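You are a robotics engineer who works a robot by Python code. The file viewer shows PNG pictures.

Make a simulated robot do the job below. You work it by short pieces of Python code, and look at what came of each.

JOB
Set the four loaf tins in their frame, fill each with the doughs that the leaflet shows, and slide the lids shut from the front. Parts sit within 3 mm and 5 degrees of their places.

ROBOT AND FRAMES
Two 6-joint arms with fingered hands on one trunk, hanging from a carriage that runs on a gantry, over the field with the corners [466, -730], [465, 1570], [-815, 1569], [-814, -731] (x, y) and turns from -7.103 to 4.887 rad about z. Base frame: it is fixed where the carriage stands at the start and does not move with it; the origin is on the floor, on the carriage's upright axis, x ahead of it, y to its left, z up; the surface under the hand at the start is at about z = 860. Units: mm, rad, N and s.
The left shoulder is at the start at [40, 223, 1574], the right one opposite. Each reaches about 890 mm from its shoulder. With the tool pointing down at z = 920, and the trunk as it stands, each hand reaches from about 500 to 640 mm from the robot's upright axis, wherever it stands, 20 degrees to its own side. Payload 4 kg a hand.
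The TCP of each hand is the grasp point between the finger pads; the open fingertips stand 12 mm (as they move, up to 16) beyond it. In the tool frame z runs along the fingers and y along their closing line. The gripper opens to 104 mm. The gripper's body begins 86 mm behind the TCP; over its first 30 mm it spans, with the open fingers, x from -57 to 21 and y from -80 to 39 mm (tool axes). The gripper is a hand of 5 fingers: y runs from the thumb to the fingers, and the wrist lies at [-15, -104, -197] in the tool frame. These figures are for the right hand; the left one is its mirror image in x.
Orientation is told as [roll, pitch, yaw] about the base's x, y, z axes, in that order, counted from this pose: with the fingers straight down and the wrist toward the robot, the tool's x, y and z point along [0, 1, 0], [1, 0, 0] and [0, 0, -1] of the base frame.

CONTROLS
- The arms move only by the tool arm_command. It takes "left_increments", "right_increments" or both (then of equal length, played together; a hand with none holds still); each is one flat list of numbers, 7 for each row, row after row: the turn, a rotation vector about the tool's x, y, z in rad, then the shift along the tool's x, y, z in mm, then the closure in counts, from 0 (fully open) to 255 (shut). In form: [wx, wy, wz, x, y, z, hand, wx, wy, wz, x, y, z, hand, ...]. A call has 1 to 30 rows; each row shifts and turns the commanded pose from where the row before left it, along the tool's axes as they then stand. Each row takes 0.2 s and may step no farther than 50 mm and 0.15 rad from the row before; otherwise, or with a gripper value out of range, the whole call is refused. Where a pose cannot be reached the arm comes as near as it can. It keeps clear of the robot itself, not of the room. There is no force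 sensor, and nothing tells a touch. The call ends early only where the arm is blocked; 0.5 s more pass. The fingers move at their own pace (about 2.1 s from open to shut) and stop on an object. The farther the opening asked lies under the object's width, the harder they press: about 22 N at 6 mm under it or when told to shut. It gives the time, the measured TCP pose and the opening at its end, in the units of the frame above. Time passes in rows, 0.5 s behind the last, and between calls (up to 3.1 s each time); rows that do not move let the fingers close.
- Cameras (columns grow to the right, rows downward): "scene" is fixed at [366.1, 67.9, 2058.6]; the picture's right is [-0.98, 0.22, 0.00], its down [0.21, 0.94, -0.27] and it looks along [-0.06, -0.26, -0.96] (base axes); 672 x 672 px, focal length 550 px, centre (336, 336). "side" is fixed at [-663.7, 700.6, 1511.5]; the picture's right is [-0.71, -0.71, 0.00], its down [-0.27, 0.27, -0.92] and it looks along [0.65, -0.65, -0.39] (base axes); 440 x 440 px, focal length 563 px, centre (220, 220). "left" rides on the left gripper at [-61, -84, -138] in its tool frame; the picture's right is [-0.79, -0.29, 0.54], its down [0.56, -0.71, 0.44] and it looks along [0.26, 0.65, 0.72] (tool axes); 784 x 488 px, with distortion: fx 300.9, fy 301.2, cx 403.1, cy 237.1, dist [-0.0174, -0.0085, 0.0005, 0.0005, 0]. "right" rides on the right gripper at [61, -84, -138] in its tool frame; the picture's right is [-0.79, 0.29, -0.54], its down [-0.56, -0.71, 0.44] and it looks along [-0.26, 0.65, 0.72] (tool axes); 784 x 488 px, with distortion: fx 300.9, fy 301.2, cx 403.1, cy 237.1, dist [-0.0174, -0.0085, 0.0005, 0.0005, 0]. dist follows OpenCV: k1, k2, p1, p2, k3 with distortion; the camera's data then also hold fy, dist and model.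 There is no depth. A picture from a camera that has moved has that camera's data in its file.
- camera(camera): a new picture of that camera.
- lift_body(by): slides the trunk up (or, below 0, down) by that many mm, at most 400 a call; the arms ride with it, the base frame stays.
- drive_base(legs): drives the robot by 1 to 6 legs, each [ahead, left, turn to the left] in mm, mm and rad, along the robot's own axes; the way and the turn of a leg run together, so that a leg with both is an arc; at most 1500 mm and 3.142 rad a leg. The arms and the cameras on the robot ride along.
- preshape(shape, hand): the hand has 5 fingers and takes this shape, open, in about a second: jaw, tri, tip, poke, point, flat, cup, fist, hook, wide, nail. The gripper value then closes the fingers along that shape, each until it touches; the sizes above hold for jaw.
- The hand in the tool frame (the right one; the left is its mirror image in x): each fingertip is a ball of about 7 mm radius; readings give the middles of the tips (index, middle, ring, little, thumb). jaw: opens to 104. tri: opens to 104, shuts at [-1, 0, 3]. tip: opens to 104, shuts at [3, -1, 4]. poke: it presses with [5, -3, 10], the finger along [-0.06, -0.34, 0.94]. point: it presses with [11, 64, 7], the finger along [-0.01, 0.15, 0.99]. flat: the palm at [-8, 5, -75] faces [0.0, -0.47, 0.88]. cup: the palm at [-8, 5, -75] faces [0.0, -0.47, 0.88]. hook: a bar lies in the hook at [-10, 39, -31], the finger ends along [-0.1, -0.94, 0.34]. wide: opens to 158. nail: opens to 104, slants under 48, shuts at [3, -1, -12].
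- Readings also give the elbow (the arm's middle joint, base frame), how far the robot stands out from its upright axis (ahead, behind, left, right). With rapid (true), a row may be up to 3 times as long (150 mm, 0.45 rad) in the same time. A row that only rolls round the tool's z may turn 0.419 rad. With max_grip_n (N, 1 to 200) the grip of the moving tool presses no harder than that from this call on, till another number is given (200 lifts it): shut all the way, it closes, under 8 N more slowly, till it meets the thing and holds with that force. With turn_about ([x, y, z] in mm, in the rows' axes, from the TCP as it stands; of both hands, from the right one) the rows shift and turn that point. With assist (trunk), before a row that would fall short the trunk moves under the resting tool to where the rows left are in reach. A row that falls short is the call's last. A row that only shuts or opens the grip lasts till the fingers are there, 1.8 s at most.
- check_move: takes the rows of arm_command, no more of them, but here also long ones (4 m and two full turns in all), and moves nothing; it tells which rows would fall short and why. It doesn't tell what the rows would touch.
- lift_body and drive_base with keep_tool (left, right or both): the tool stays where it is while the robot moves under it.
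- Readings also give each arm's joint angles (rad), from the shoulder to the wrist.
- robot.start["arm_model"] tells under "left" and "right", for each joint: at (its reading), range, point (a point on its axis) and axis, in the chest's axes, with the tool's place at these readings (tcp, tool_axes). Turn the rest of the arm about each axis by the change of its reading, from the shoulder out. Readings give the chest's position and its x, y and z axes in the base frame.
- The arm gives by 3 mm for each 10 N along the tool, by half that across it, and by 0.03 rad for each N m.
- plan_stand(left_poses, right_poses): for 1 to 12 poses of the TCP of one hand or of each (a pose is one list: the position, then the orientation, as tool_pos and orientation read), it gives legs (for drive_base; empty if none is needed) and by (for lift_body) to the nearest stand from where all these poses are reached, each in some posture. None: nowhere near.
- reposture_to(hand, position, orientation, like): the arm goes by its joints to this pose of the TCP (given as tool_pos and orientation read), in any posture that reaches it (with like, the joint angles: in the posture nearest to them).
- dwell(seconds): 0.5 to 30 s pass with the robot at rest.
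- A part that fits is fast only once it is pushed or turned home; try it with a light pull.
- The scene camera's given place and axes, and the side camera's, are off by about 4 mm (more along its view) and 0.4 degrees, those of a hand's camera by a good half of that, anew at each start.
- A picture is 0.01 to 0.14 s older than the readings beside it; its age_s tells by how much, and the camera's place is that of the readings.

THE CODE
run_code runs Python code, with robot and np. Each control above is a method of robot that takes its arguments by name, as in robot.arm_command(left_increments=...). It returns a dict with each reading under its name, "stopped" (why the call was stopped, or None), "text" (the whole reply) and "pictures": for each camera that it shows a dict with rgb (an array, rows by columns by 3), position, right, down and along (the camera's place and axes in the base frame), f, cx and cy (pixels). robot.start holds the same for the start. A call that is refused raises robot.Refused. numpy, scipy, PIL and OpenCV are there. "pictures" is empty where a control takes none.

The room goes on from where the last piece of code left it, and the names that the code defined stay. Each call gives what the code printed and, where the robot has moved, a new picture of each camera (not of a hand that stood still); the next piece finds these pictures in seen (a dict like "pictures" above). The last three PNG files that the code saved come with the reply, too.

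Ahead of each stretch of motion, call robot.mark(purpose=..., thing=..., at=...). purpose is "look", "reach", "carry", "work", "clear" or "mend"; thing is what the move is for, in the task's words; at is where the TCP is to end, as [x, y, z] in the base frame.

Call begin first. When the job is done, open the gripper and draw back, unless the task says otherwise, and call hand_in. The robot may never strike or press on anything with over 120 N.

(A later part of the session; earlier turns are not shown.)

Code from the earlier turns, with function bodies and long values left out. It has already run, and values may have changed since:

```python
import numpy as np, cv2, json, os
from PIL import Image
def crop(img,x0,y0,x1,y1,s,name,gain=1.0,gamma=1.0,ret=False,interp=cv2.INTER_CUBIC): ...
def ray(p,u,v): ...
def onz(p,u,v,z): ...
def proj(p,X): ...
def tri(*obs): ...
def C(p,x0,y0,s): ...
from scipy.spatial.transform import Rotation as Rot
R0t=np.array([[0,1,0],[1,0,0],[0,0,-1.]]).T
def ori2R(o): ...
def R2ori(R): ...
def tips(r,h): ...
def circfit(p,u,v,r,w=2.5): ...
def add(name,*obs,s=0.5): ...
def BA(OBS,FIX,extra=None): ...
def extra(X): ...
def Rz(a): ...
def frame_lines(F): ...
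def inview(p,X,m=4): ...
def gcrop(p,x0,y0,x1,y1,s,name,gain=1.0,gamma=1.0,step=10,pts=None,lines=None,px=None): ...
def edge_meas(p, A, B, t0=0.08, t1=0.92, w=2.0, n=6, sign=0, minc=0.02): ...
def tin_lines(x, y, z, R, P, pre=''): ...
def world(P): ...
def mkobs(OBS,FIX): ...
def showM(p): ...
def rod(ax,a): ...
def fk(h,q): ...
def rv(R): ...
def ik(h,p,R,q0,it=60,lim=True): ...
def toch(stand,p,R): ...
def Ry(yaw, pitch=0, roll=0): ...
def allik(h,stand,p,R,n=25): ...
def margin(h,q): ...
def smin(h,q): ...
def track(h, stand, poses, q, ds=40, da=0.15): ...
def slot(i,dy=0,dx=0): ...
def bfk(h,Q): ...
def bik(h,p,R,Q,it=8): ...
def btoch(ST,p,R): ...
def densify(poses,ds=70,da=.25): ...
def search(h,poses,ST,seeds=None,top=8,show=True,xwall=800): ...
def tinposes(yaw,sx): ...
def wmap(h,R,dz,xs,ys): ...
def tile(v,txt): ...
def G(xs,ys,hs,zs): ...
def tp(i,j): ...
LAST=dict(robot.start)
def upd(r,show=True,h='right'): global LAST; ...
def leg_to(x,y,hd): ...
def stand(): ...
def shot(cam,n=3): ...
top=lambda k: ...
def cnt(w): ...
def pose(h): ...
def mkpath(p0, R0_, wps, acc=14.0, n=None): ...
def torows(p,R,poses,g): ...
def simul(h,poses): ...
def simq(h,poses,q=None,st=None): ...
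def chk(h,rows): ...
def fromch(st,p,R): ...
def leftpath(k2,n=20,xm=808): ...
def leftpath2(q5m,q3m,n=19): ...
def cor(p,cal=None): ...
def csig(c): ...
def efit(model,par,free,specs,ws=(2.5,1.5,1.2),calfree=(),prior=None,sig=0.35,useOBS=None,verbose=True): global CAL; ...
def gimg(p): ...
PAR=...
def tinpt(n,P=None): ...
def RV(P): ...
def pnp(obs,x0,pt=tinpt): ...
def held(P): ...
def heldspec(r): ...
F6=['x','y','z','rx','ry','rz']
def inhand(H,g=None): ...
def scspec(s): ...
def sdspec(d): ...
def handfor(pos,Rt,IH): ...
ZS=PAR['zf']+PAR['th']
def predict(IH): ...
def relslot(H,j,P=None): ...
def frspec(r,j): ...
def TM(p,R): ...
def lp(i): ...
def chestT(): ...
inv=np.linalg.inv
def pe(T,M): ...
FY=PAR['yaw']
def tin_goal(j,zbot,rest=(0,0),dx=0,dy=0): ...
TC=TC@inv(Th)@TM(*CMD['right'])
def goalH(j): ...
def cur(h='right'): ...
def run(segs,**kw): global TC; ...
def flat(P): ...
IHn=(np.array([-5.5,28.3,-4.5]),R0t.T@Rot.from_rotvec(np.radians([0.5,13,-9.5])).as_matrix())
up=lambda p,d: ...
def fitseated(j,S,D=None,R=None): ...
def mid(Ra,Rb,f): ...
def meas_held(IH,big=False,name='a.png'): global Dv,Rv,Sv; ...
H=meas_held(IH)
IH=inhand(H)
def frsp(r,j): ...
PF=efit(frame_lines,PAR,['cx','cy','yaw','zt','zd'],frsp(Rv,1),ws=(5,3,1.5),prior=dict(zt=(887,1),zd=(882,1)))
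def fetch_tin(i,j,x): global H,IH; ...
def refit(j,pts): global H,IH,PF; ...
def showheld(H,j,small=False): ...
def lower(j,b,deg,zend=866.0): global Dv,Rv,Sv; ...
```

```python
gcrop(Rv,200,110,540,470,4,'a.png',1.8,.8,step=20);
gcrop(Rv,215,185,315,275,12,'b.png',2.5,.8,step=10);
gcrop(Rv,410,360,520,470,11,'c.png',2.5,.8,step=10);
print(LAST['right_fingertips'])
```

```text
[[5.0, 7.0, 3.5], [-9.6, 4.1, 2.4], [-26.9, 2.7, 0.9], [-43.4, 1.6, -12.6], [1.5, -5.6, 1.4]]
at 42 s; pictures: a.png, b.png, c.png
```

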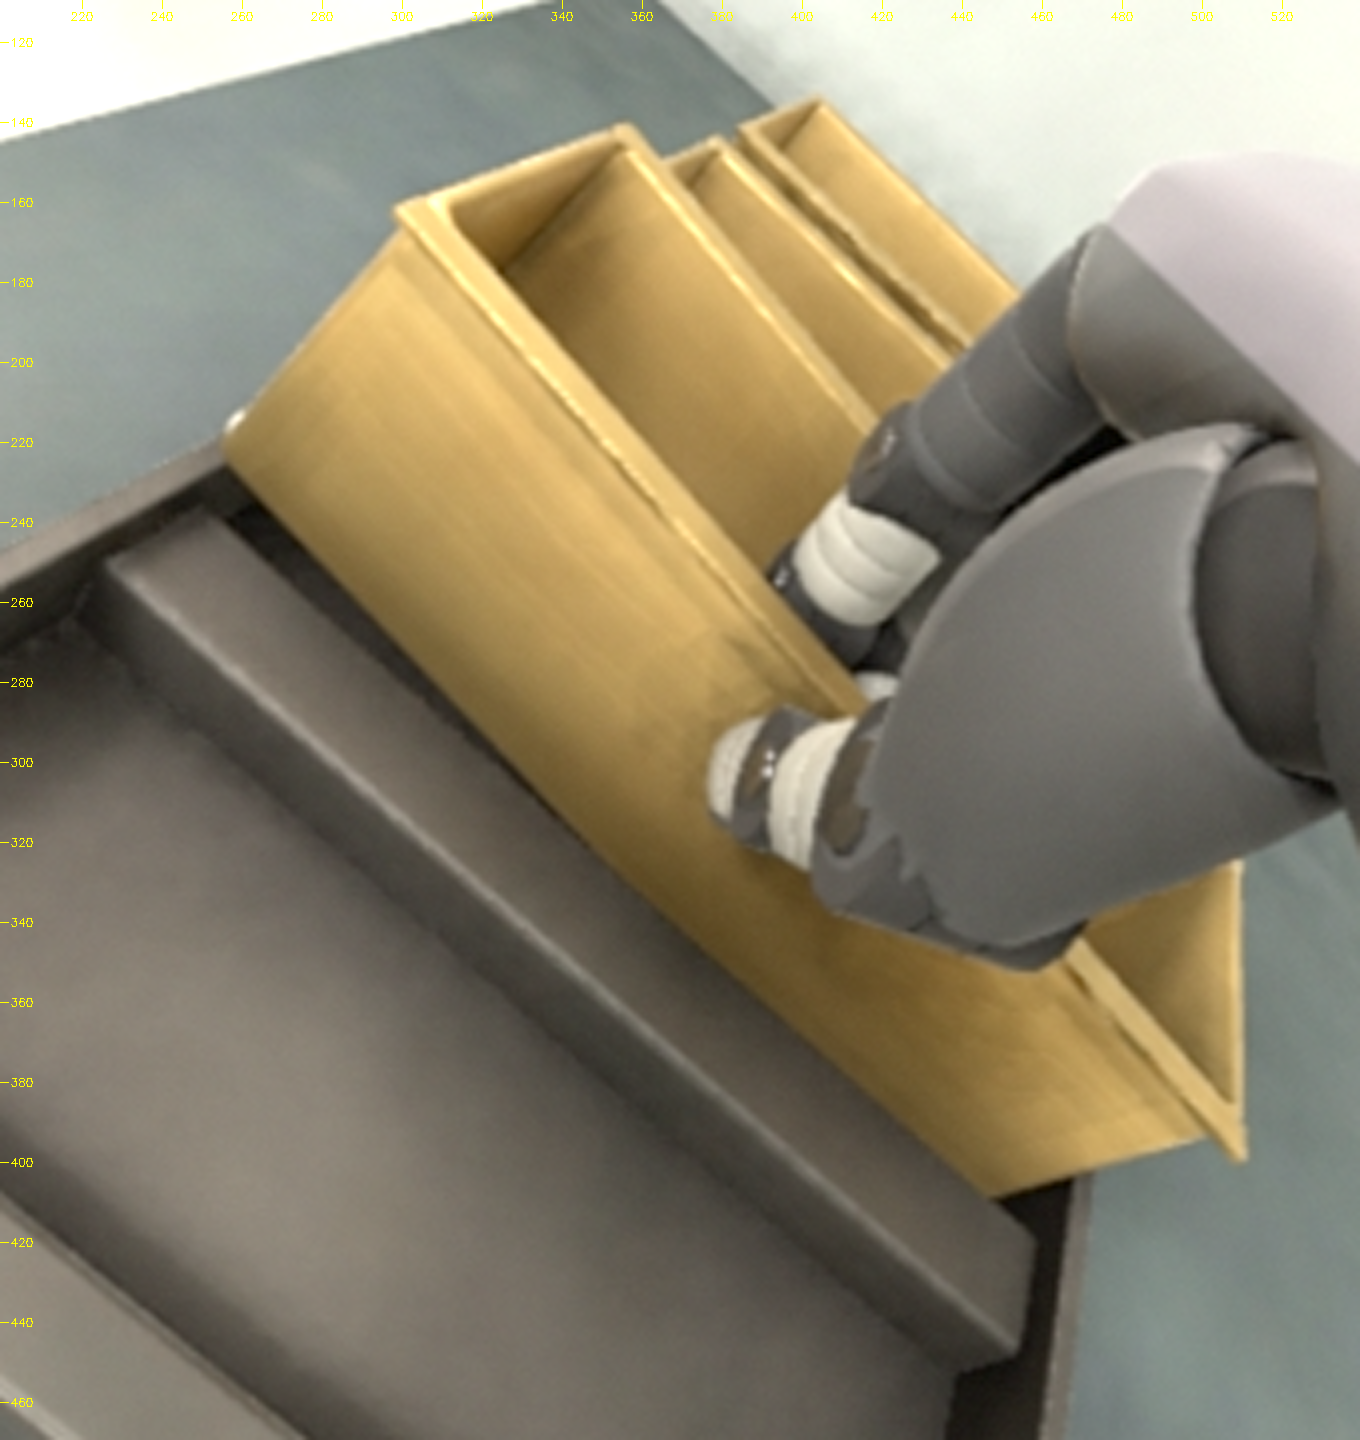

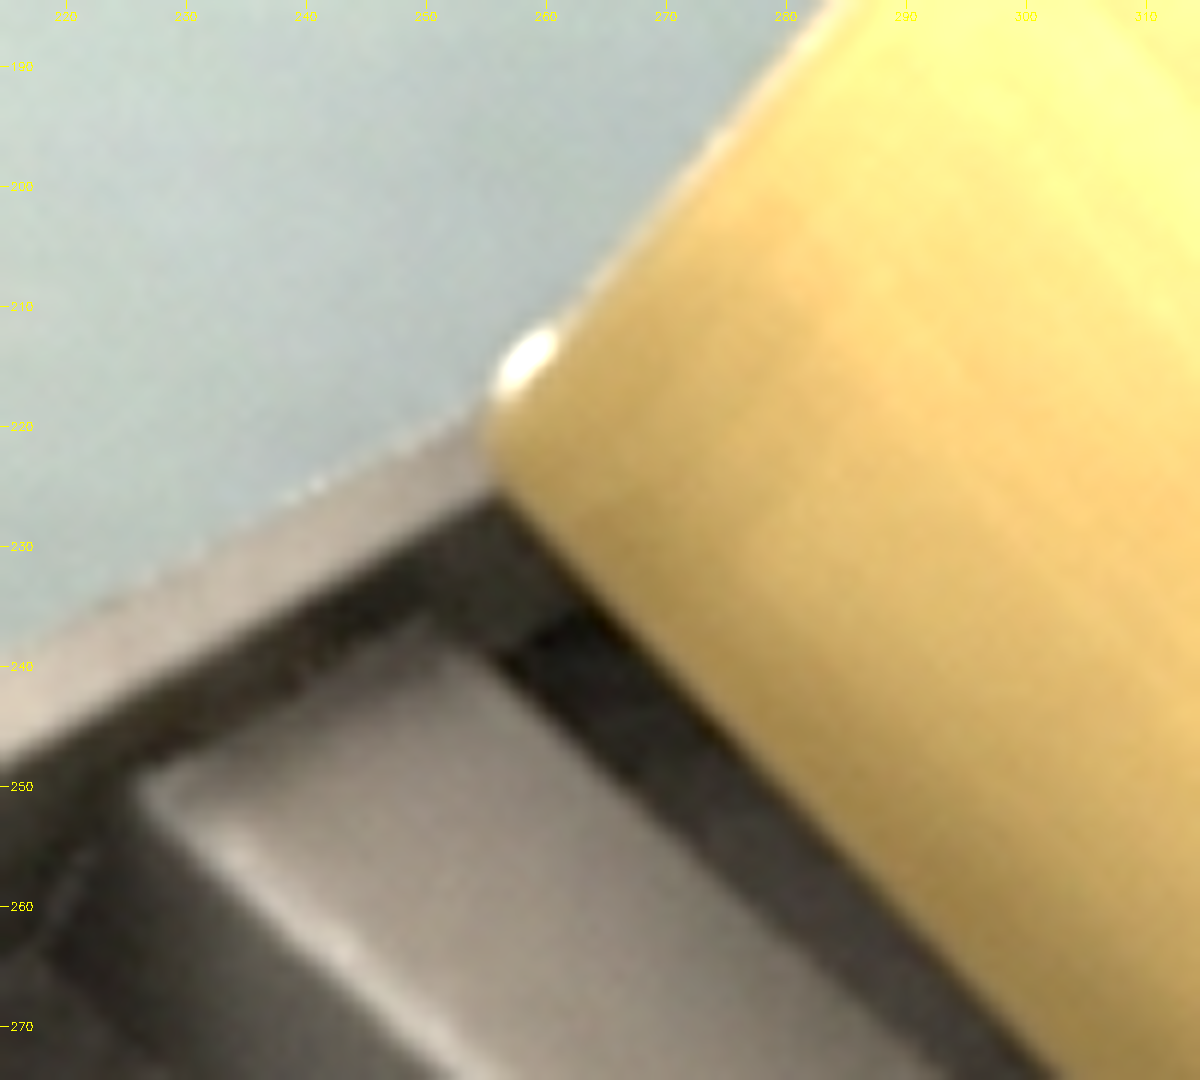

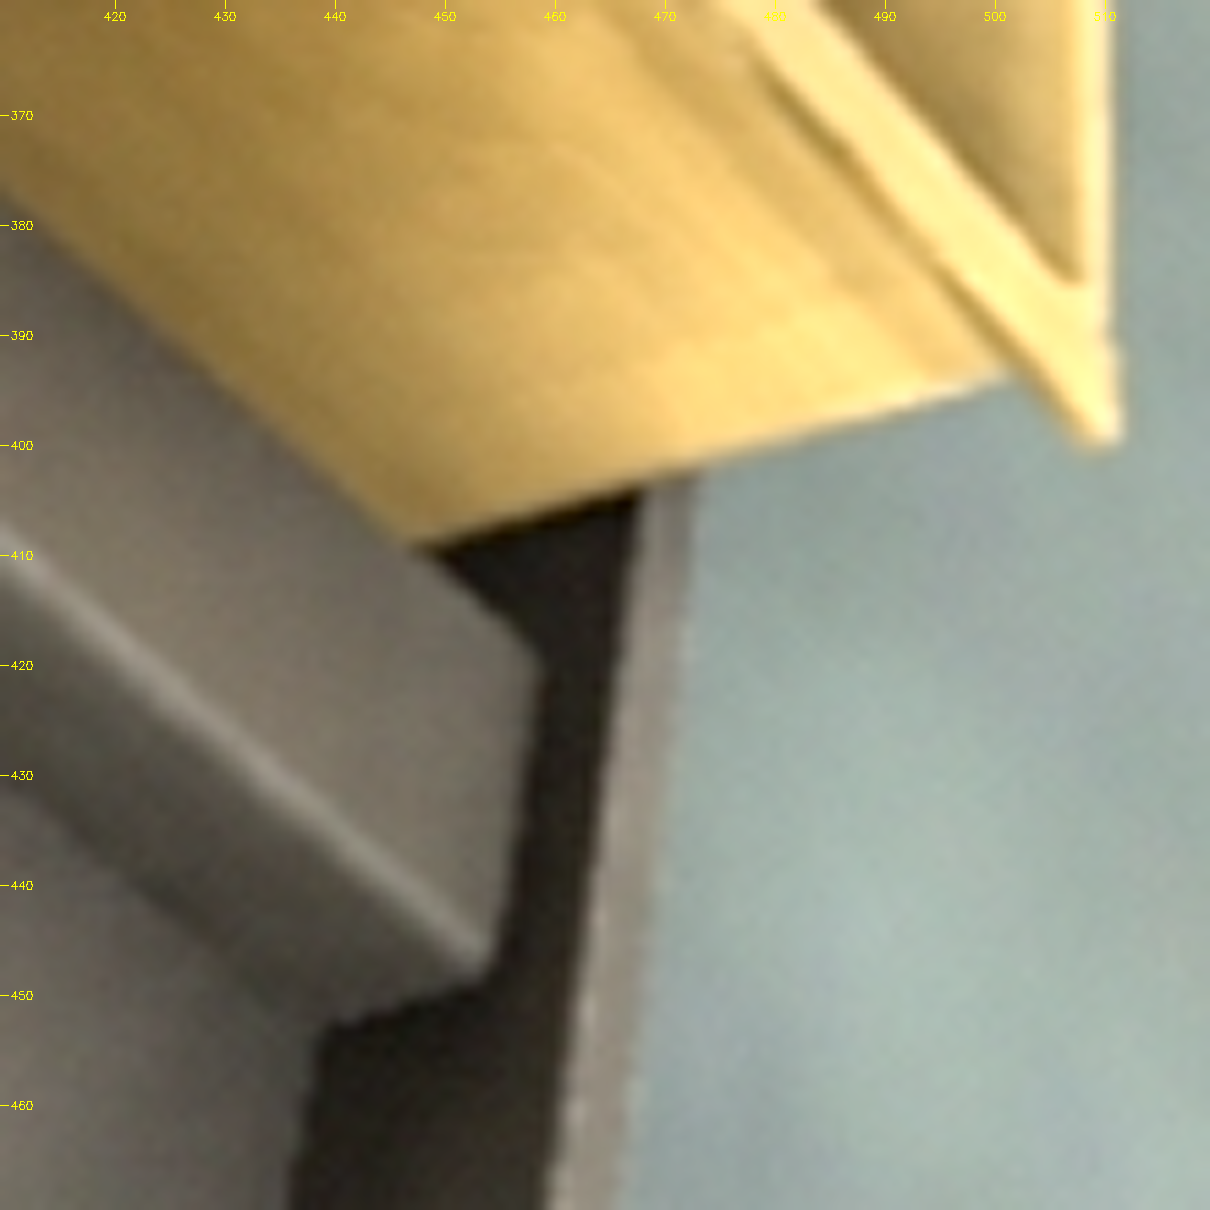

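```python
c=C(Rv,200,110,4)
H=pnp([('FR',c(394,210)),('FL',c(628,122)),('BR',c(1248,1160)),('FRb',c(218,440))],[492,-190,936,.12,0,-.07])
H=efit(held,H,F6,[s for s in heldspec(Rv) if not(s[1]=='boR' and s[2]['t0']<.1)]+[(Rv,'foL',dict(t0=.6,t1=.97,n=4)),(Sv,'foL'),(Sv,'fiR',dict(t0=.62,t1=.93,n=3)),(Sv,'eoB',dict(t0=.3,n=2))],ws=(3,2,1.3)); IH=inhand(H); relslot(H,2)
PF=efit(frame_lines,PAR,['cx','cy','yaw','zt','zd'],frsp(Rv,2),ws=(5,3,1.5),prior=dict(zt=(888,1),zd=(882,1))); relslot(H,2,PF); showheld(H,2)
def corners(H,j):
    for n in ['FRb','FLb','BRb','BLb']: print(n,Rz(-FY)@(np.array([H['x'],H['y'],H['z']])+RV(H)@tinpt(n)-[*slot(j),0]),end=' ')
    print()
corners(H,2)
efit(frame_lines,PAR,['cx','cy','yaw'],[(Sv,k) for k in ['sL3','sR3','eoR']]+[(Sv,'riB',dict(t1=.2,t0=.02,n=3))],ws=(1.5,1.2)); fitseated(0,Sv); fitseated(1,Sv);
```

```text
pnp [ 492.58 -190.02  935.81] [ 6.78 -1.23 -4.15] res [-0.2 -0.6  1.1 -0.1 -0.3 -0.2 -0.2  1.8]
n 40 rms 0.38 med 0.19
{'x': (493.0, 0.2), 'y': (-189.8, 0.1), 'z': (935.1, 0.1), 'rx': (0.1221, 0.0024), 'ry': (-0.0103, 0.002), 'rz': (-0.0663, 0.0028)}
in hand [-9.44 29.84 -5.48] [  6.34  14.62 -13.44]
rim centre [  0.3   -1.25 935.14] bottom centre [  0.63   5.83 877.57] deg [ 7.01 -0.35  0.21]
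n 26 rms 0.36 med 0.25
{'cx': (532.3, 0.2), 'cy': (-191.1, 0.2), 'yaw': (-0.0687, 0.0015), 'zt': (888.3, 0.2), 'zd': (880.9, 0.3)}
rim centre [  0.67  -1.35 935.14] bottom centre [  1.01   5.73 877.57] deg [ 7.01 -0.35  0.14]
FRb [-27.63  91.52 887.94] FLb [ 28.21  91.71 888.29] BRb [-26.94 -80.05 866.85] BLb [ 28.9  -79.87 867.2 ] 
n 16 rms 0.42 med 0.21
{'cx': (532.4, 0.3), 'cy': (-191.9, 1.2), 'yaw': (-0.0791, 0.0067)}
n 15 rms 0.24 med 0.11
{'x': (652.8, 0.3), 'y': (-200.3, 0.4), 'rz': (-0.0756, 0.0063)}
 slot 0 [  0.46  -0.57 925.49] -0.32036612847293483
n 14 rms 0.23 med 0.17
{'x': (574.1, 0.3), 'y': (-194.7, 0.4), 'rz': (-0.0724, 0.0064)}
 slot 1 [  1.5   -0.53 925.49] -0.13656632130587235
at 42 s; pictures: a.png, b.png
```

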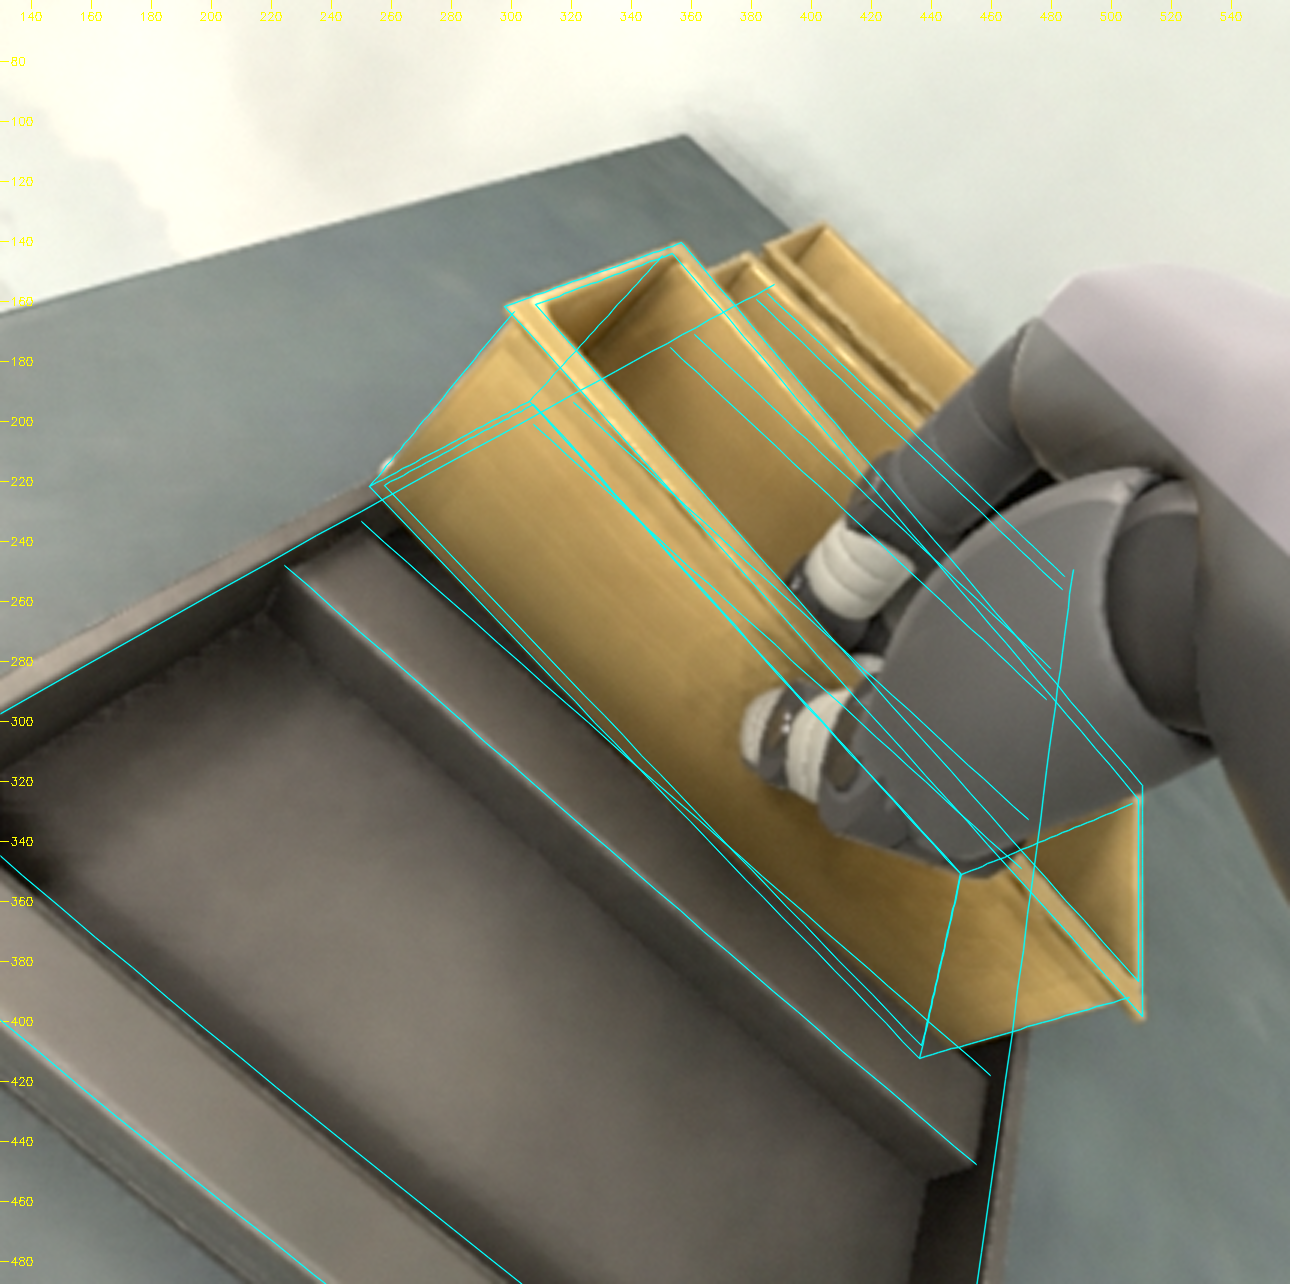

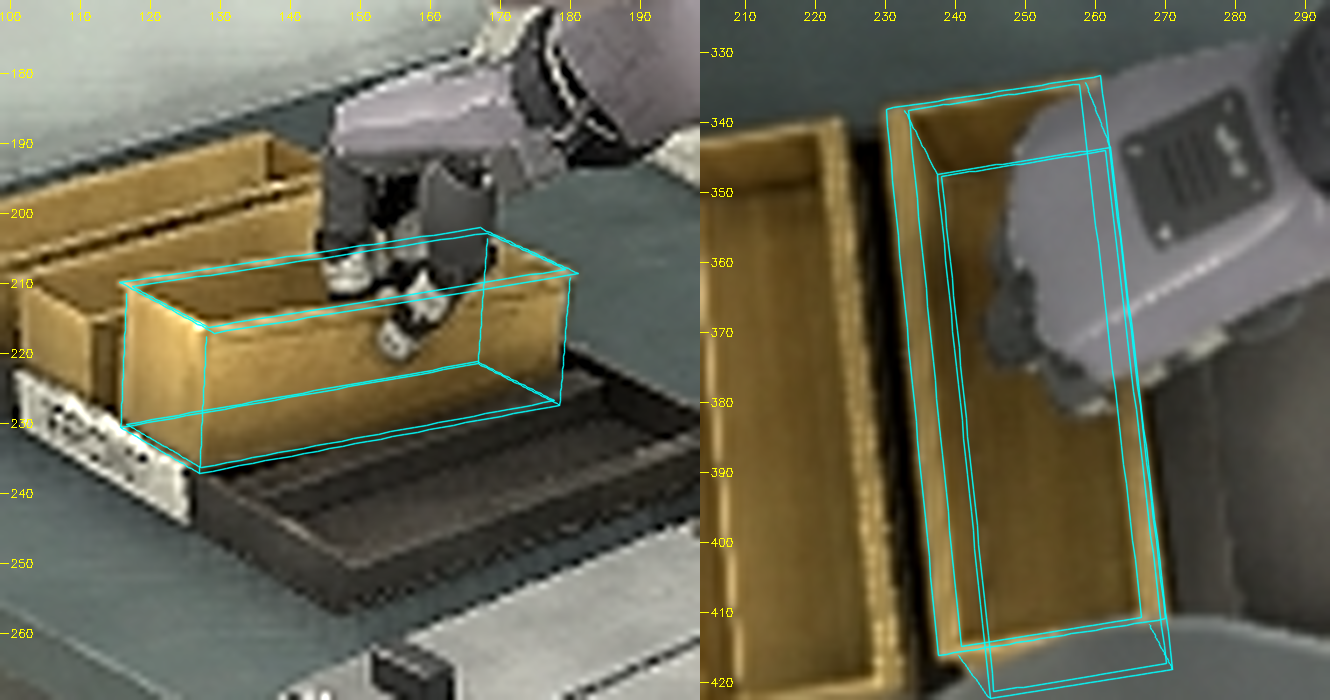

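```python
Th=TC.copy(); Th[2,3]+=8.5; Tt=TM([H['x'],H['y'],H['z']],RV(H)); W=[]
for zb,pit,dy,v,c in [(880.5,7,5.6,6,2),(881,7,-.8,4,2),(874.5,3.5,-.9,6,3),(866.3,0,-.8,6,0)]:
    M=tin_goal(2,zb,(np.radians(pit),0),dy=dy,dx=.3)@inv(Tt)@Th; W.append((M[:3,3],M[:3,:3],v,c))
robot.mark(purpose='mend',thing='loaf tin',at=W[-1][0].round(1).tolist())
run([(W,255)])
Rv=shot('right',2); Sv=shot('scene',3); Dv=shot('side',3); showheld(goalH(2),2)
```

```text
rows 11 err 0.0 margin 0.47 smin 91 dq 0.03 [-0.06  0.07  1.38  0.93 -0.83 -1.42]
t 44.3 stop None | right [465.0, -184.5, 911.9] [-0.139, -0.238, 0.18] w 0.0 | base [278.2, 240.4, -0.755]
  off target [0.89 1.61 1.27] [ 1.21 -3.48 -1.48]
at 44 s; pictures: scene, right, side, a.png, b.png
```

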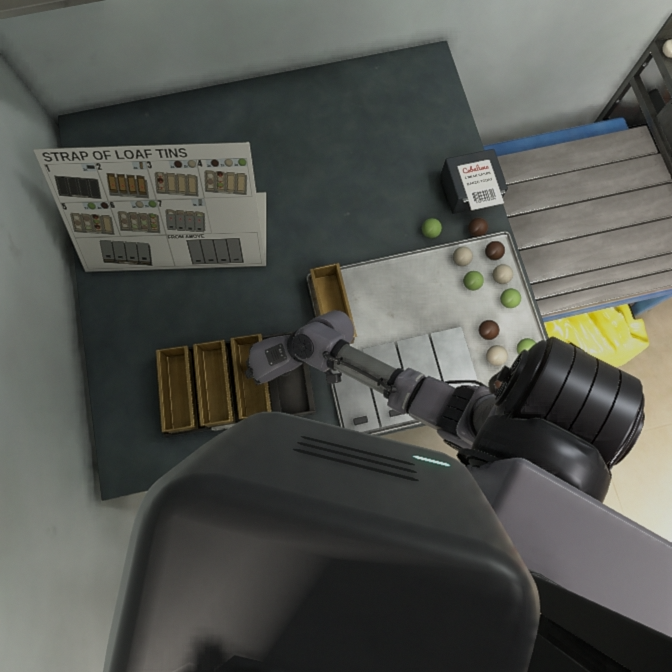

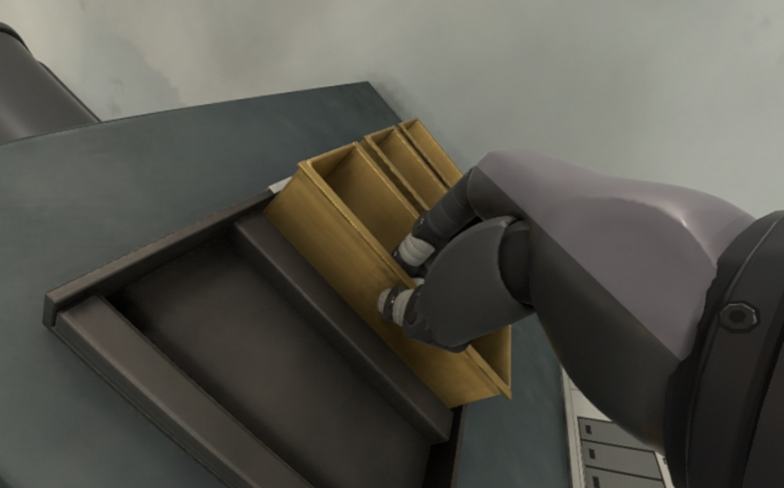

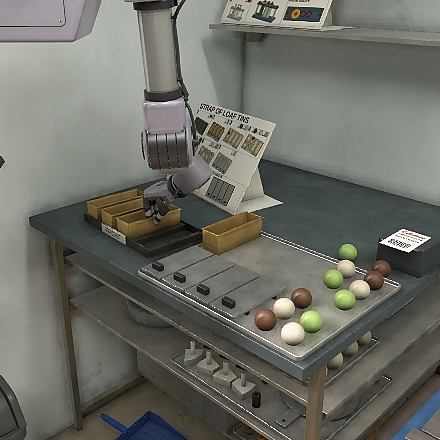

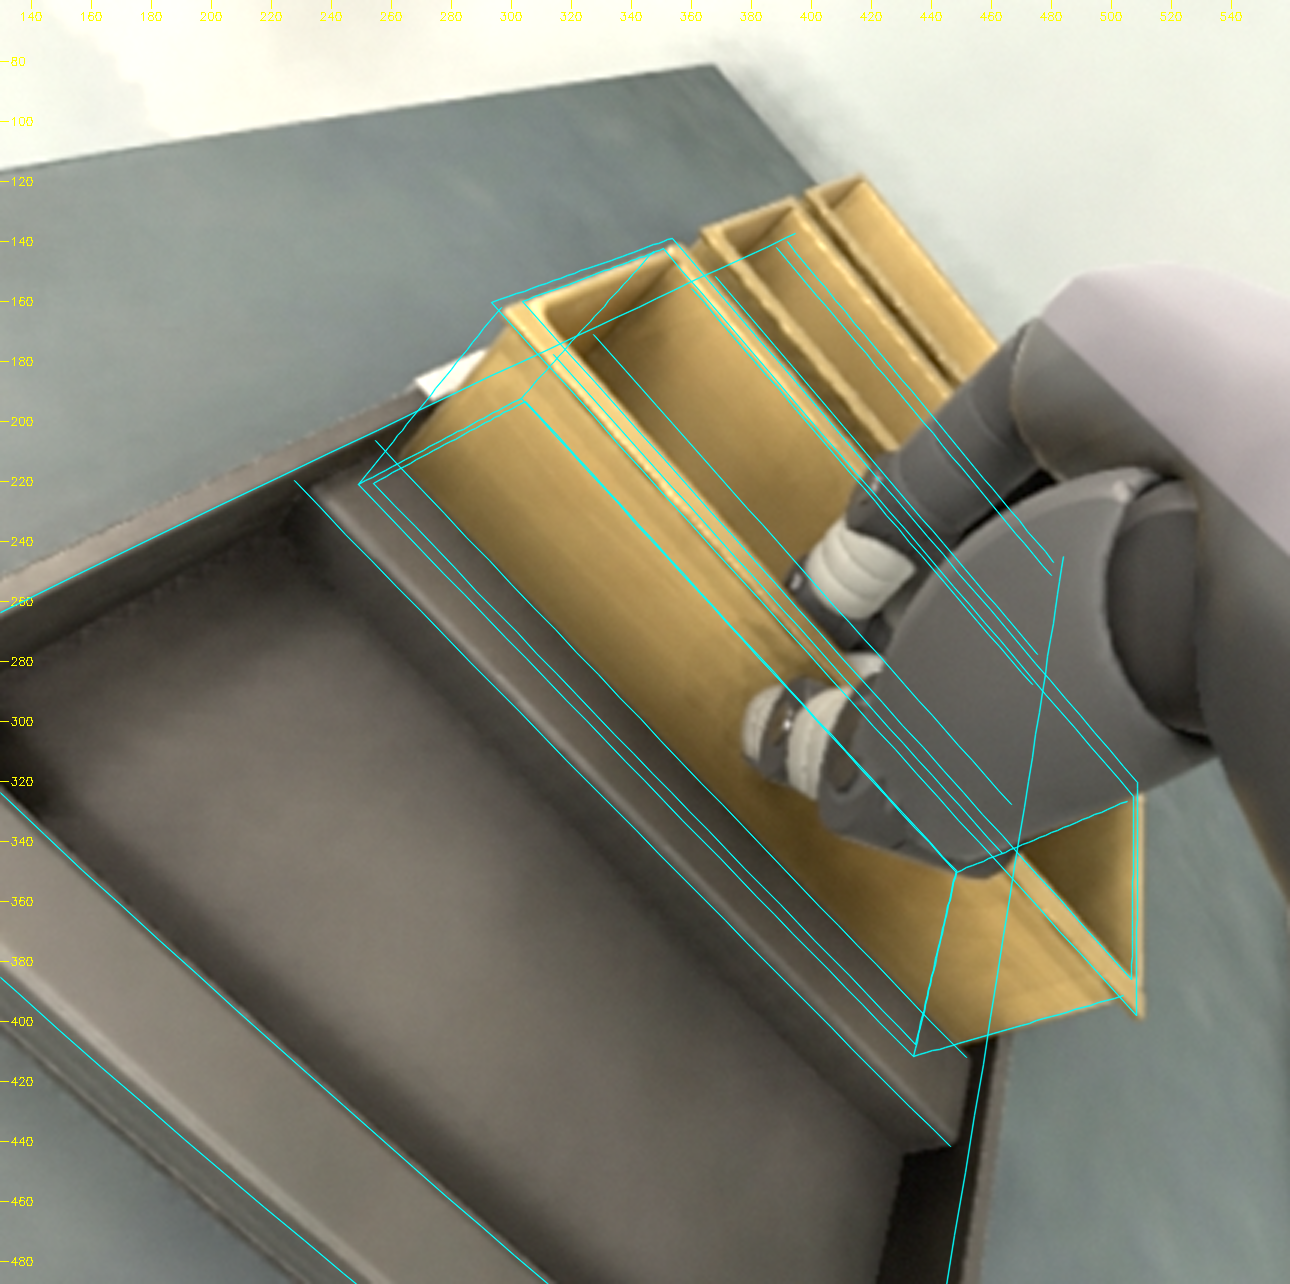

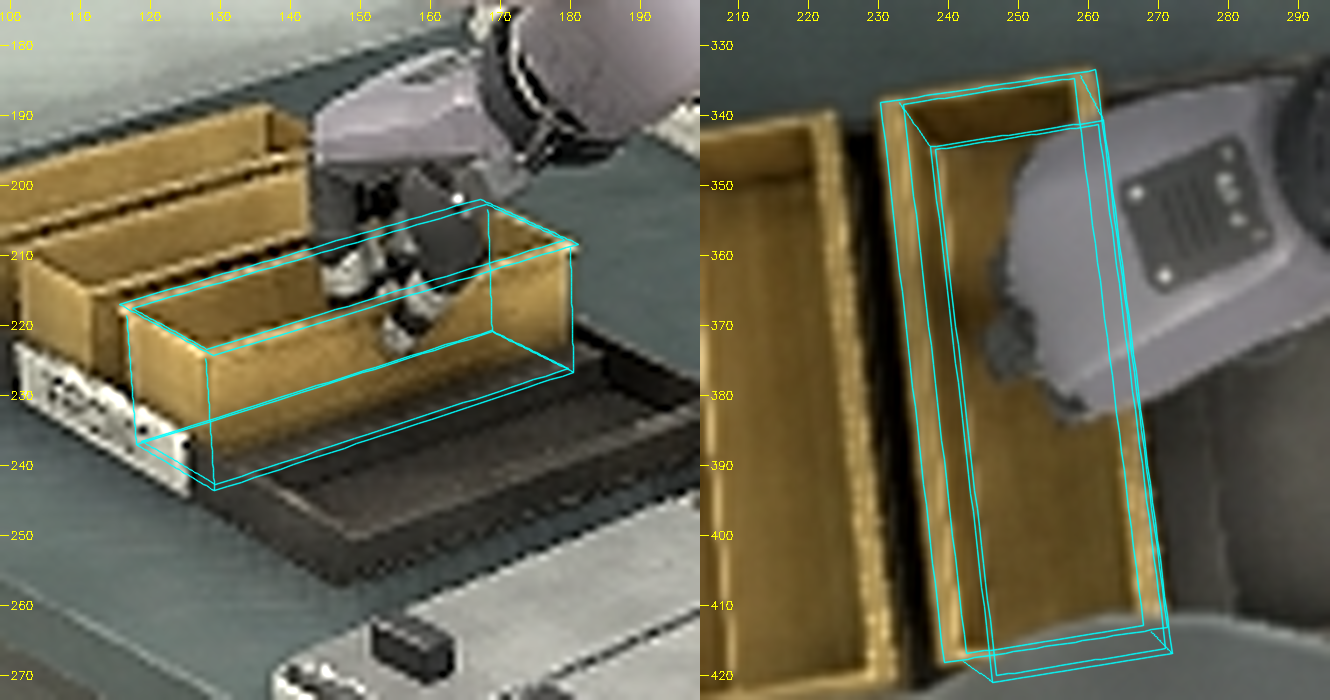

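```python
IH=(np.array([-9.5,29.5,-4.5]),R0t.T@Rot.from_rotvec(np.radians([-.5,14.5,-14])).as_matrix())
fetch_tin(0,3,286.0)
```

```text
rows 1 err 0.0 margin 0.47 smin 91 dq 0.00 [-0.06  0.07  1.38  0.93 -0.83 -1.42]
rows 12 err 0.0 margin 0.47 smin 65 dq 0.17 [-0.03  0.58  1.06  1.65 -1.01 -1.75]
t 50.4 stop None | right [259.7, -305.9, 910.5] [-0.027, -0.224, 0.171] w 0.1 | base [278.2, 240.4, -0.755]
  off target [ 1.77  1.34 -0.95] [0.78 1.24 1.54]
[[7.1, 6.7, 4.6], [-10.1, 3.6, 3.6], [-25.3, 2.1, 0.2], [-42.6, 1.5, -11.5], [-0.5, -5.6, 1.3]]
rows 9 err 0.0 margin 0.66 smin 70 dq 0.15 [-0.23  0.26  1.63  1.12 -0.94 -1.29]
t 53.2 stop None | right [383.8, -178.1, 946.6] [-0.025, -0.253, 0.182] w 0.1 | base [278.2, 240.4, -0.755]
  off target [-0.56  0.44 -0.98] [-1.87 -1.78  2.91]
n 40 rms 0.45 med 0.25
{'x': (413.5, 0.2), 'y': (-183.4, 0.2), 'z': (957.1, 0.2), 'rx': (0.0393, 0.0035), 'ry': (0.0912, 0.0035), 'rz': (-0.0342, 0.0036)}
in hand [-10.67  29.99  -2.86] [  2.56  19.61 -12.44]
rim centre [  0.54  -0.44 957.13] bottom centre [ -4.85   1.55 899.41] deg [2.07 5.3  2.05]
at 53 s; pictures: scene, right, side, a.png, b.png
```

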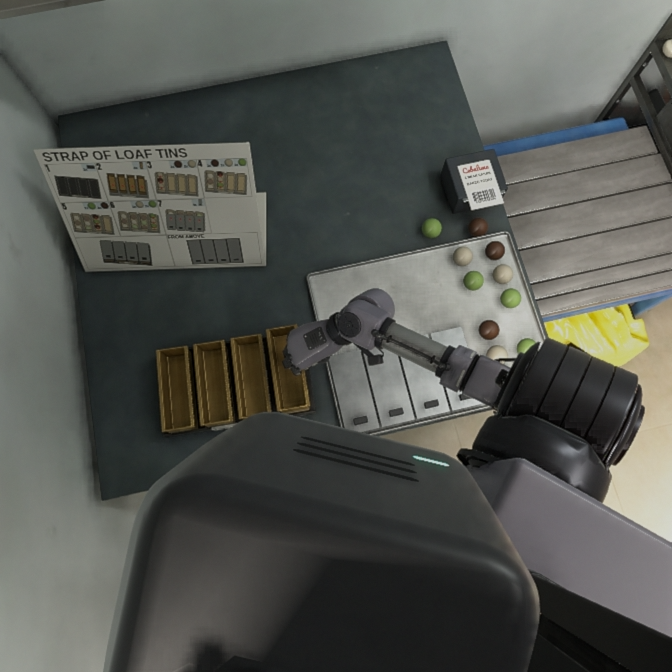

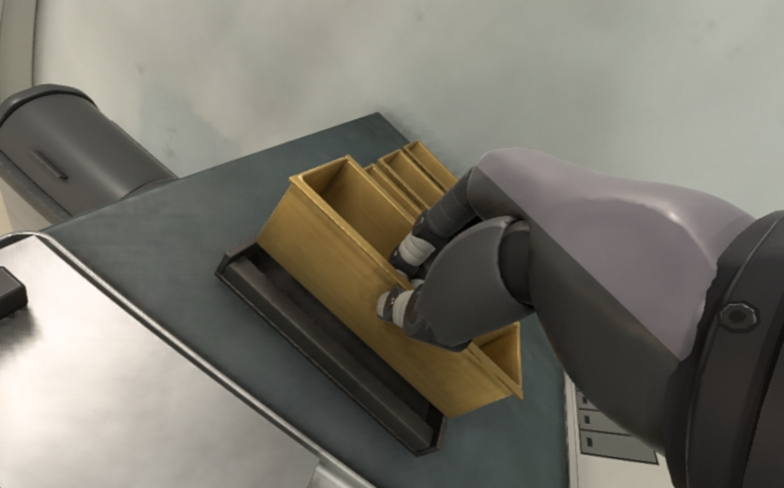

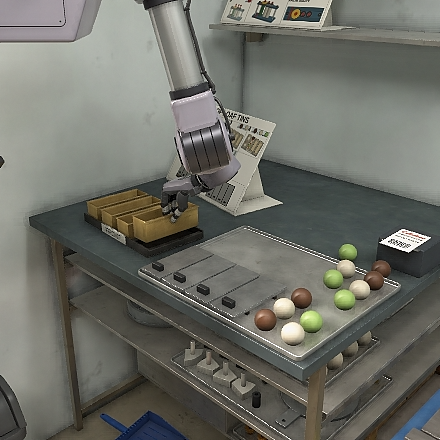

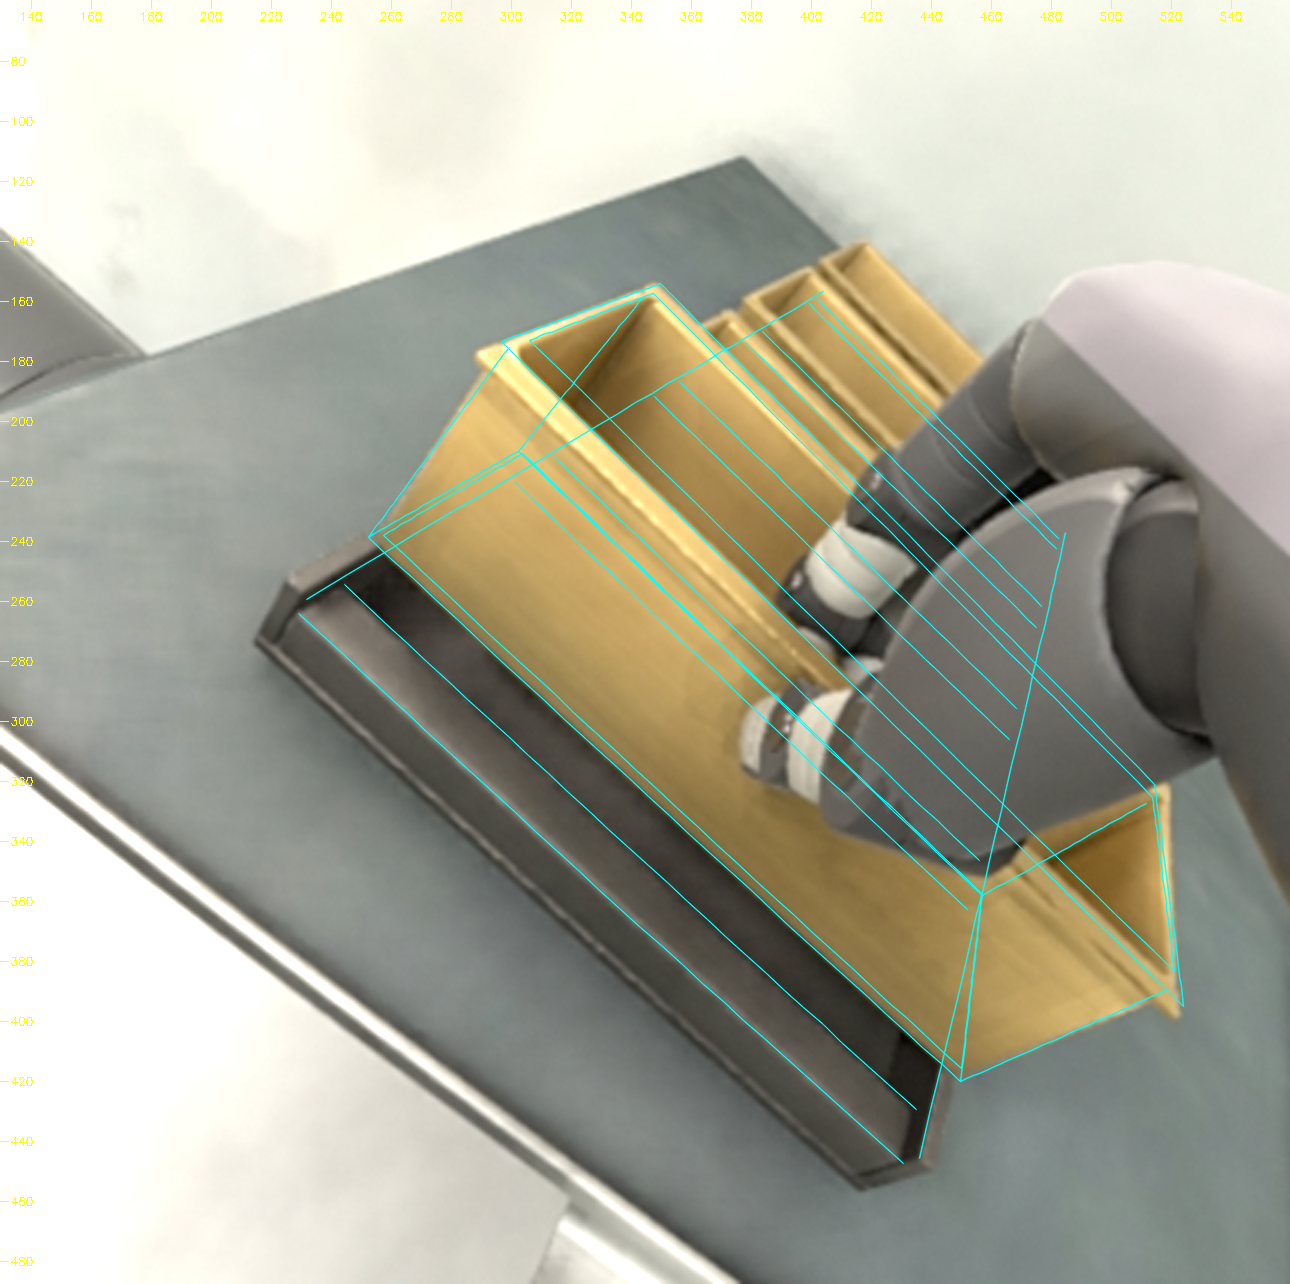

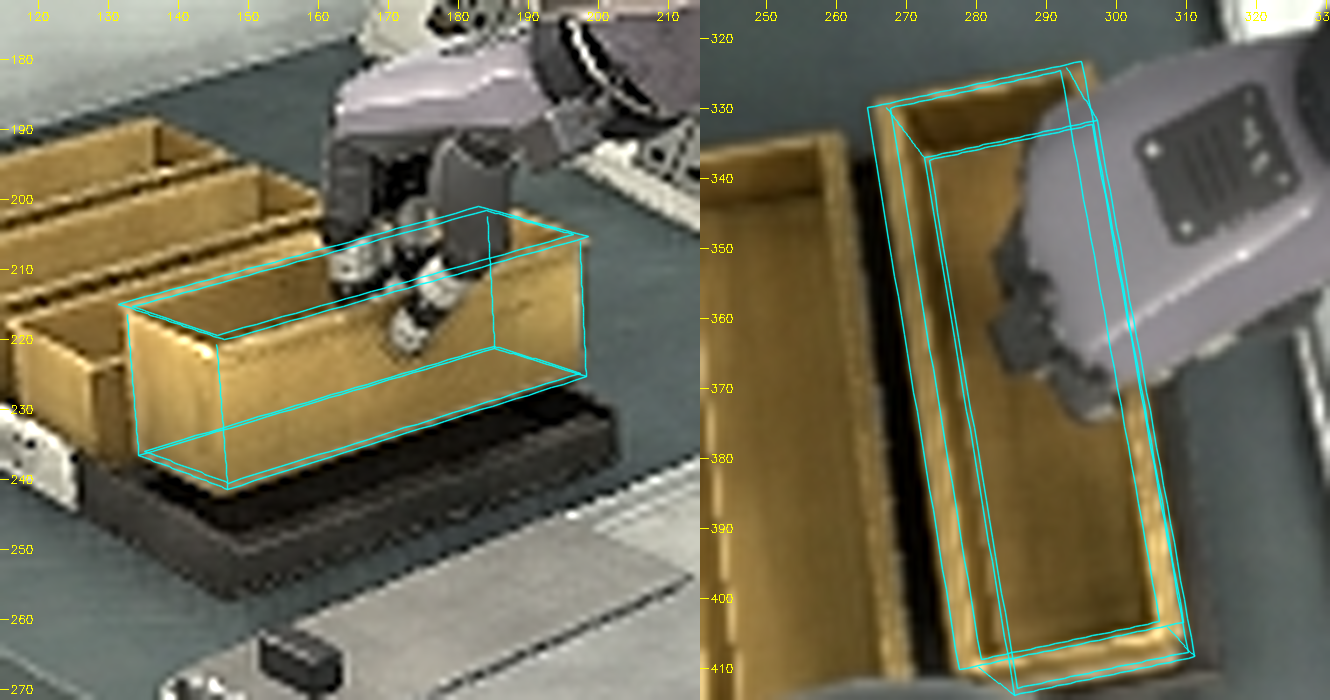

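```python
refit(3,dict(FR=(473,356),FL=(656,282),BR=(1182,1018),FRb=(374,546),BRb=(958,1080))); corners(H,3)
H2=efit(held,H,['x','y','rz'],[(Sv,'foL'),(Sv,'fiR',dict(t0=.62,t1=.93,n=3)),(Sv,'eoB',dict(t0=.2,n=3)),(Sv,'eoF',dict(n=3))],ws=(1.5,1.2)); relslot(H2,3); fitseated(2,Sv);
```

```text
pnp [ 410.98 -181.95  957.45] [ 0.03  0.66 -3.25] res [ 0.1  0.1  0.1  0.3 -0.6  0.2 -0.6 -0.6  2.  -0.2]
n 49 rms 0.43 med 0.29
{'x': (412.1, 0.1), 'y': (-181.6, 0.2), 'z': (956.6, 0.1), 'rx': (0.0015, 0.0029), 'ry': (0.0227, 0.002), 'rz': (-0.062, 0.0031)}
in hand [-8.6  28.84 -2.68] [ -0.15  15.89 -13.74]
rim centre [ -1.     1.29 956.62] bottom centre [ -2.32   1.33 898.63] deg [0.04 1.3  0.46]
n 18 rms 0.41 med 0.32
{'cx': (532.5, 0.6), 'cy': (-192.0, 0.4), 'yaw': (-0.0669, 0.0022), 'zt': (885.8, 0.2), 'zd': (880.9, 0.9)}
rim centre [ -0.84   2.4  956.62] bottom centre [ -2.16   2.44 898.63] deg [0.04 1.3  0.28]
FRb [-30.92  87.54 899.34] FLb [ 24.91  87.99 898.06] BRb [-29.54 -85.33 899.19] BLb [ 26.28 -84.88 897.92] 
n 15 rms 0.27 med 0.2
{'x': (413.3, 0.3), 'y': (-180.2, 0.4), 'rz': (-0.0572, 0.0058)}
rim centre [  0.16   2.69 956.62] bottom centre [ -1.16   2.73 898.63] deg [0.04 1.3  0.74]
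n 15 rms 0.3 med 0.1
{'x': (494.2, 0.3), 'y': (-189.9, 0.3), 'rz': (-0.07, 0.0066)}
 slot 2 [  1.51  -1.24 925.49] 0.0010541377341989771
at 53 s; pictures: a.png, b.png
```

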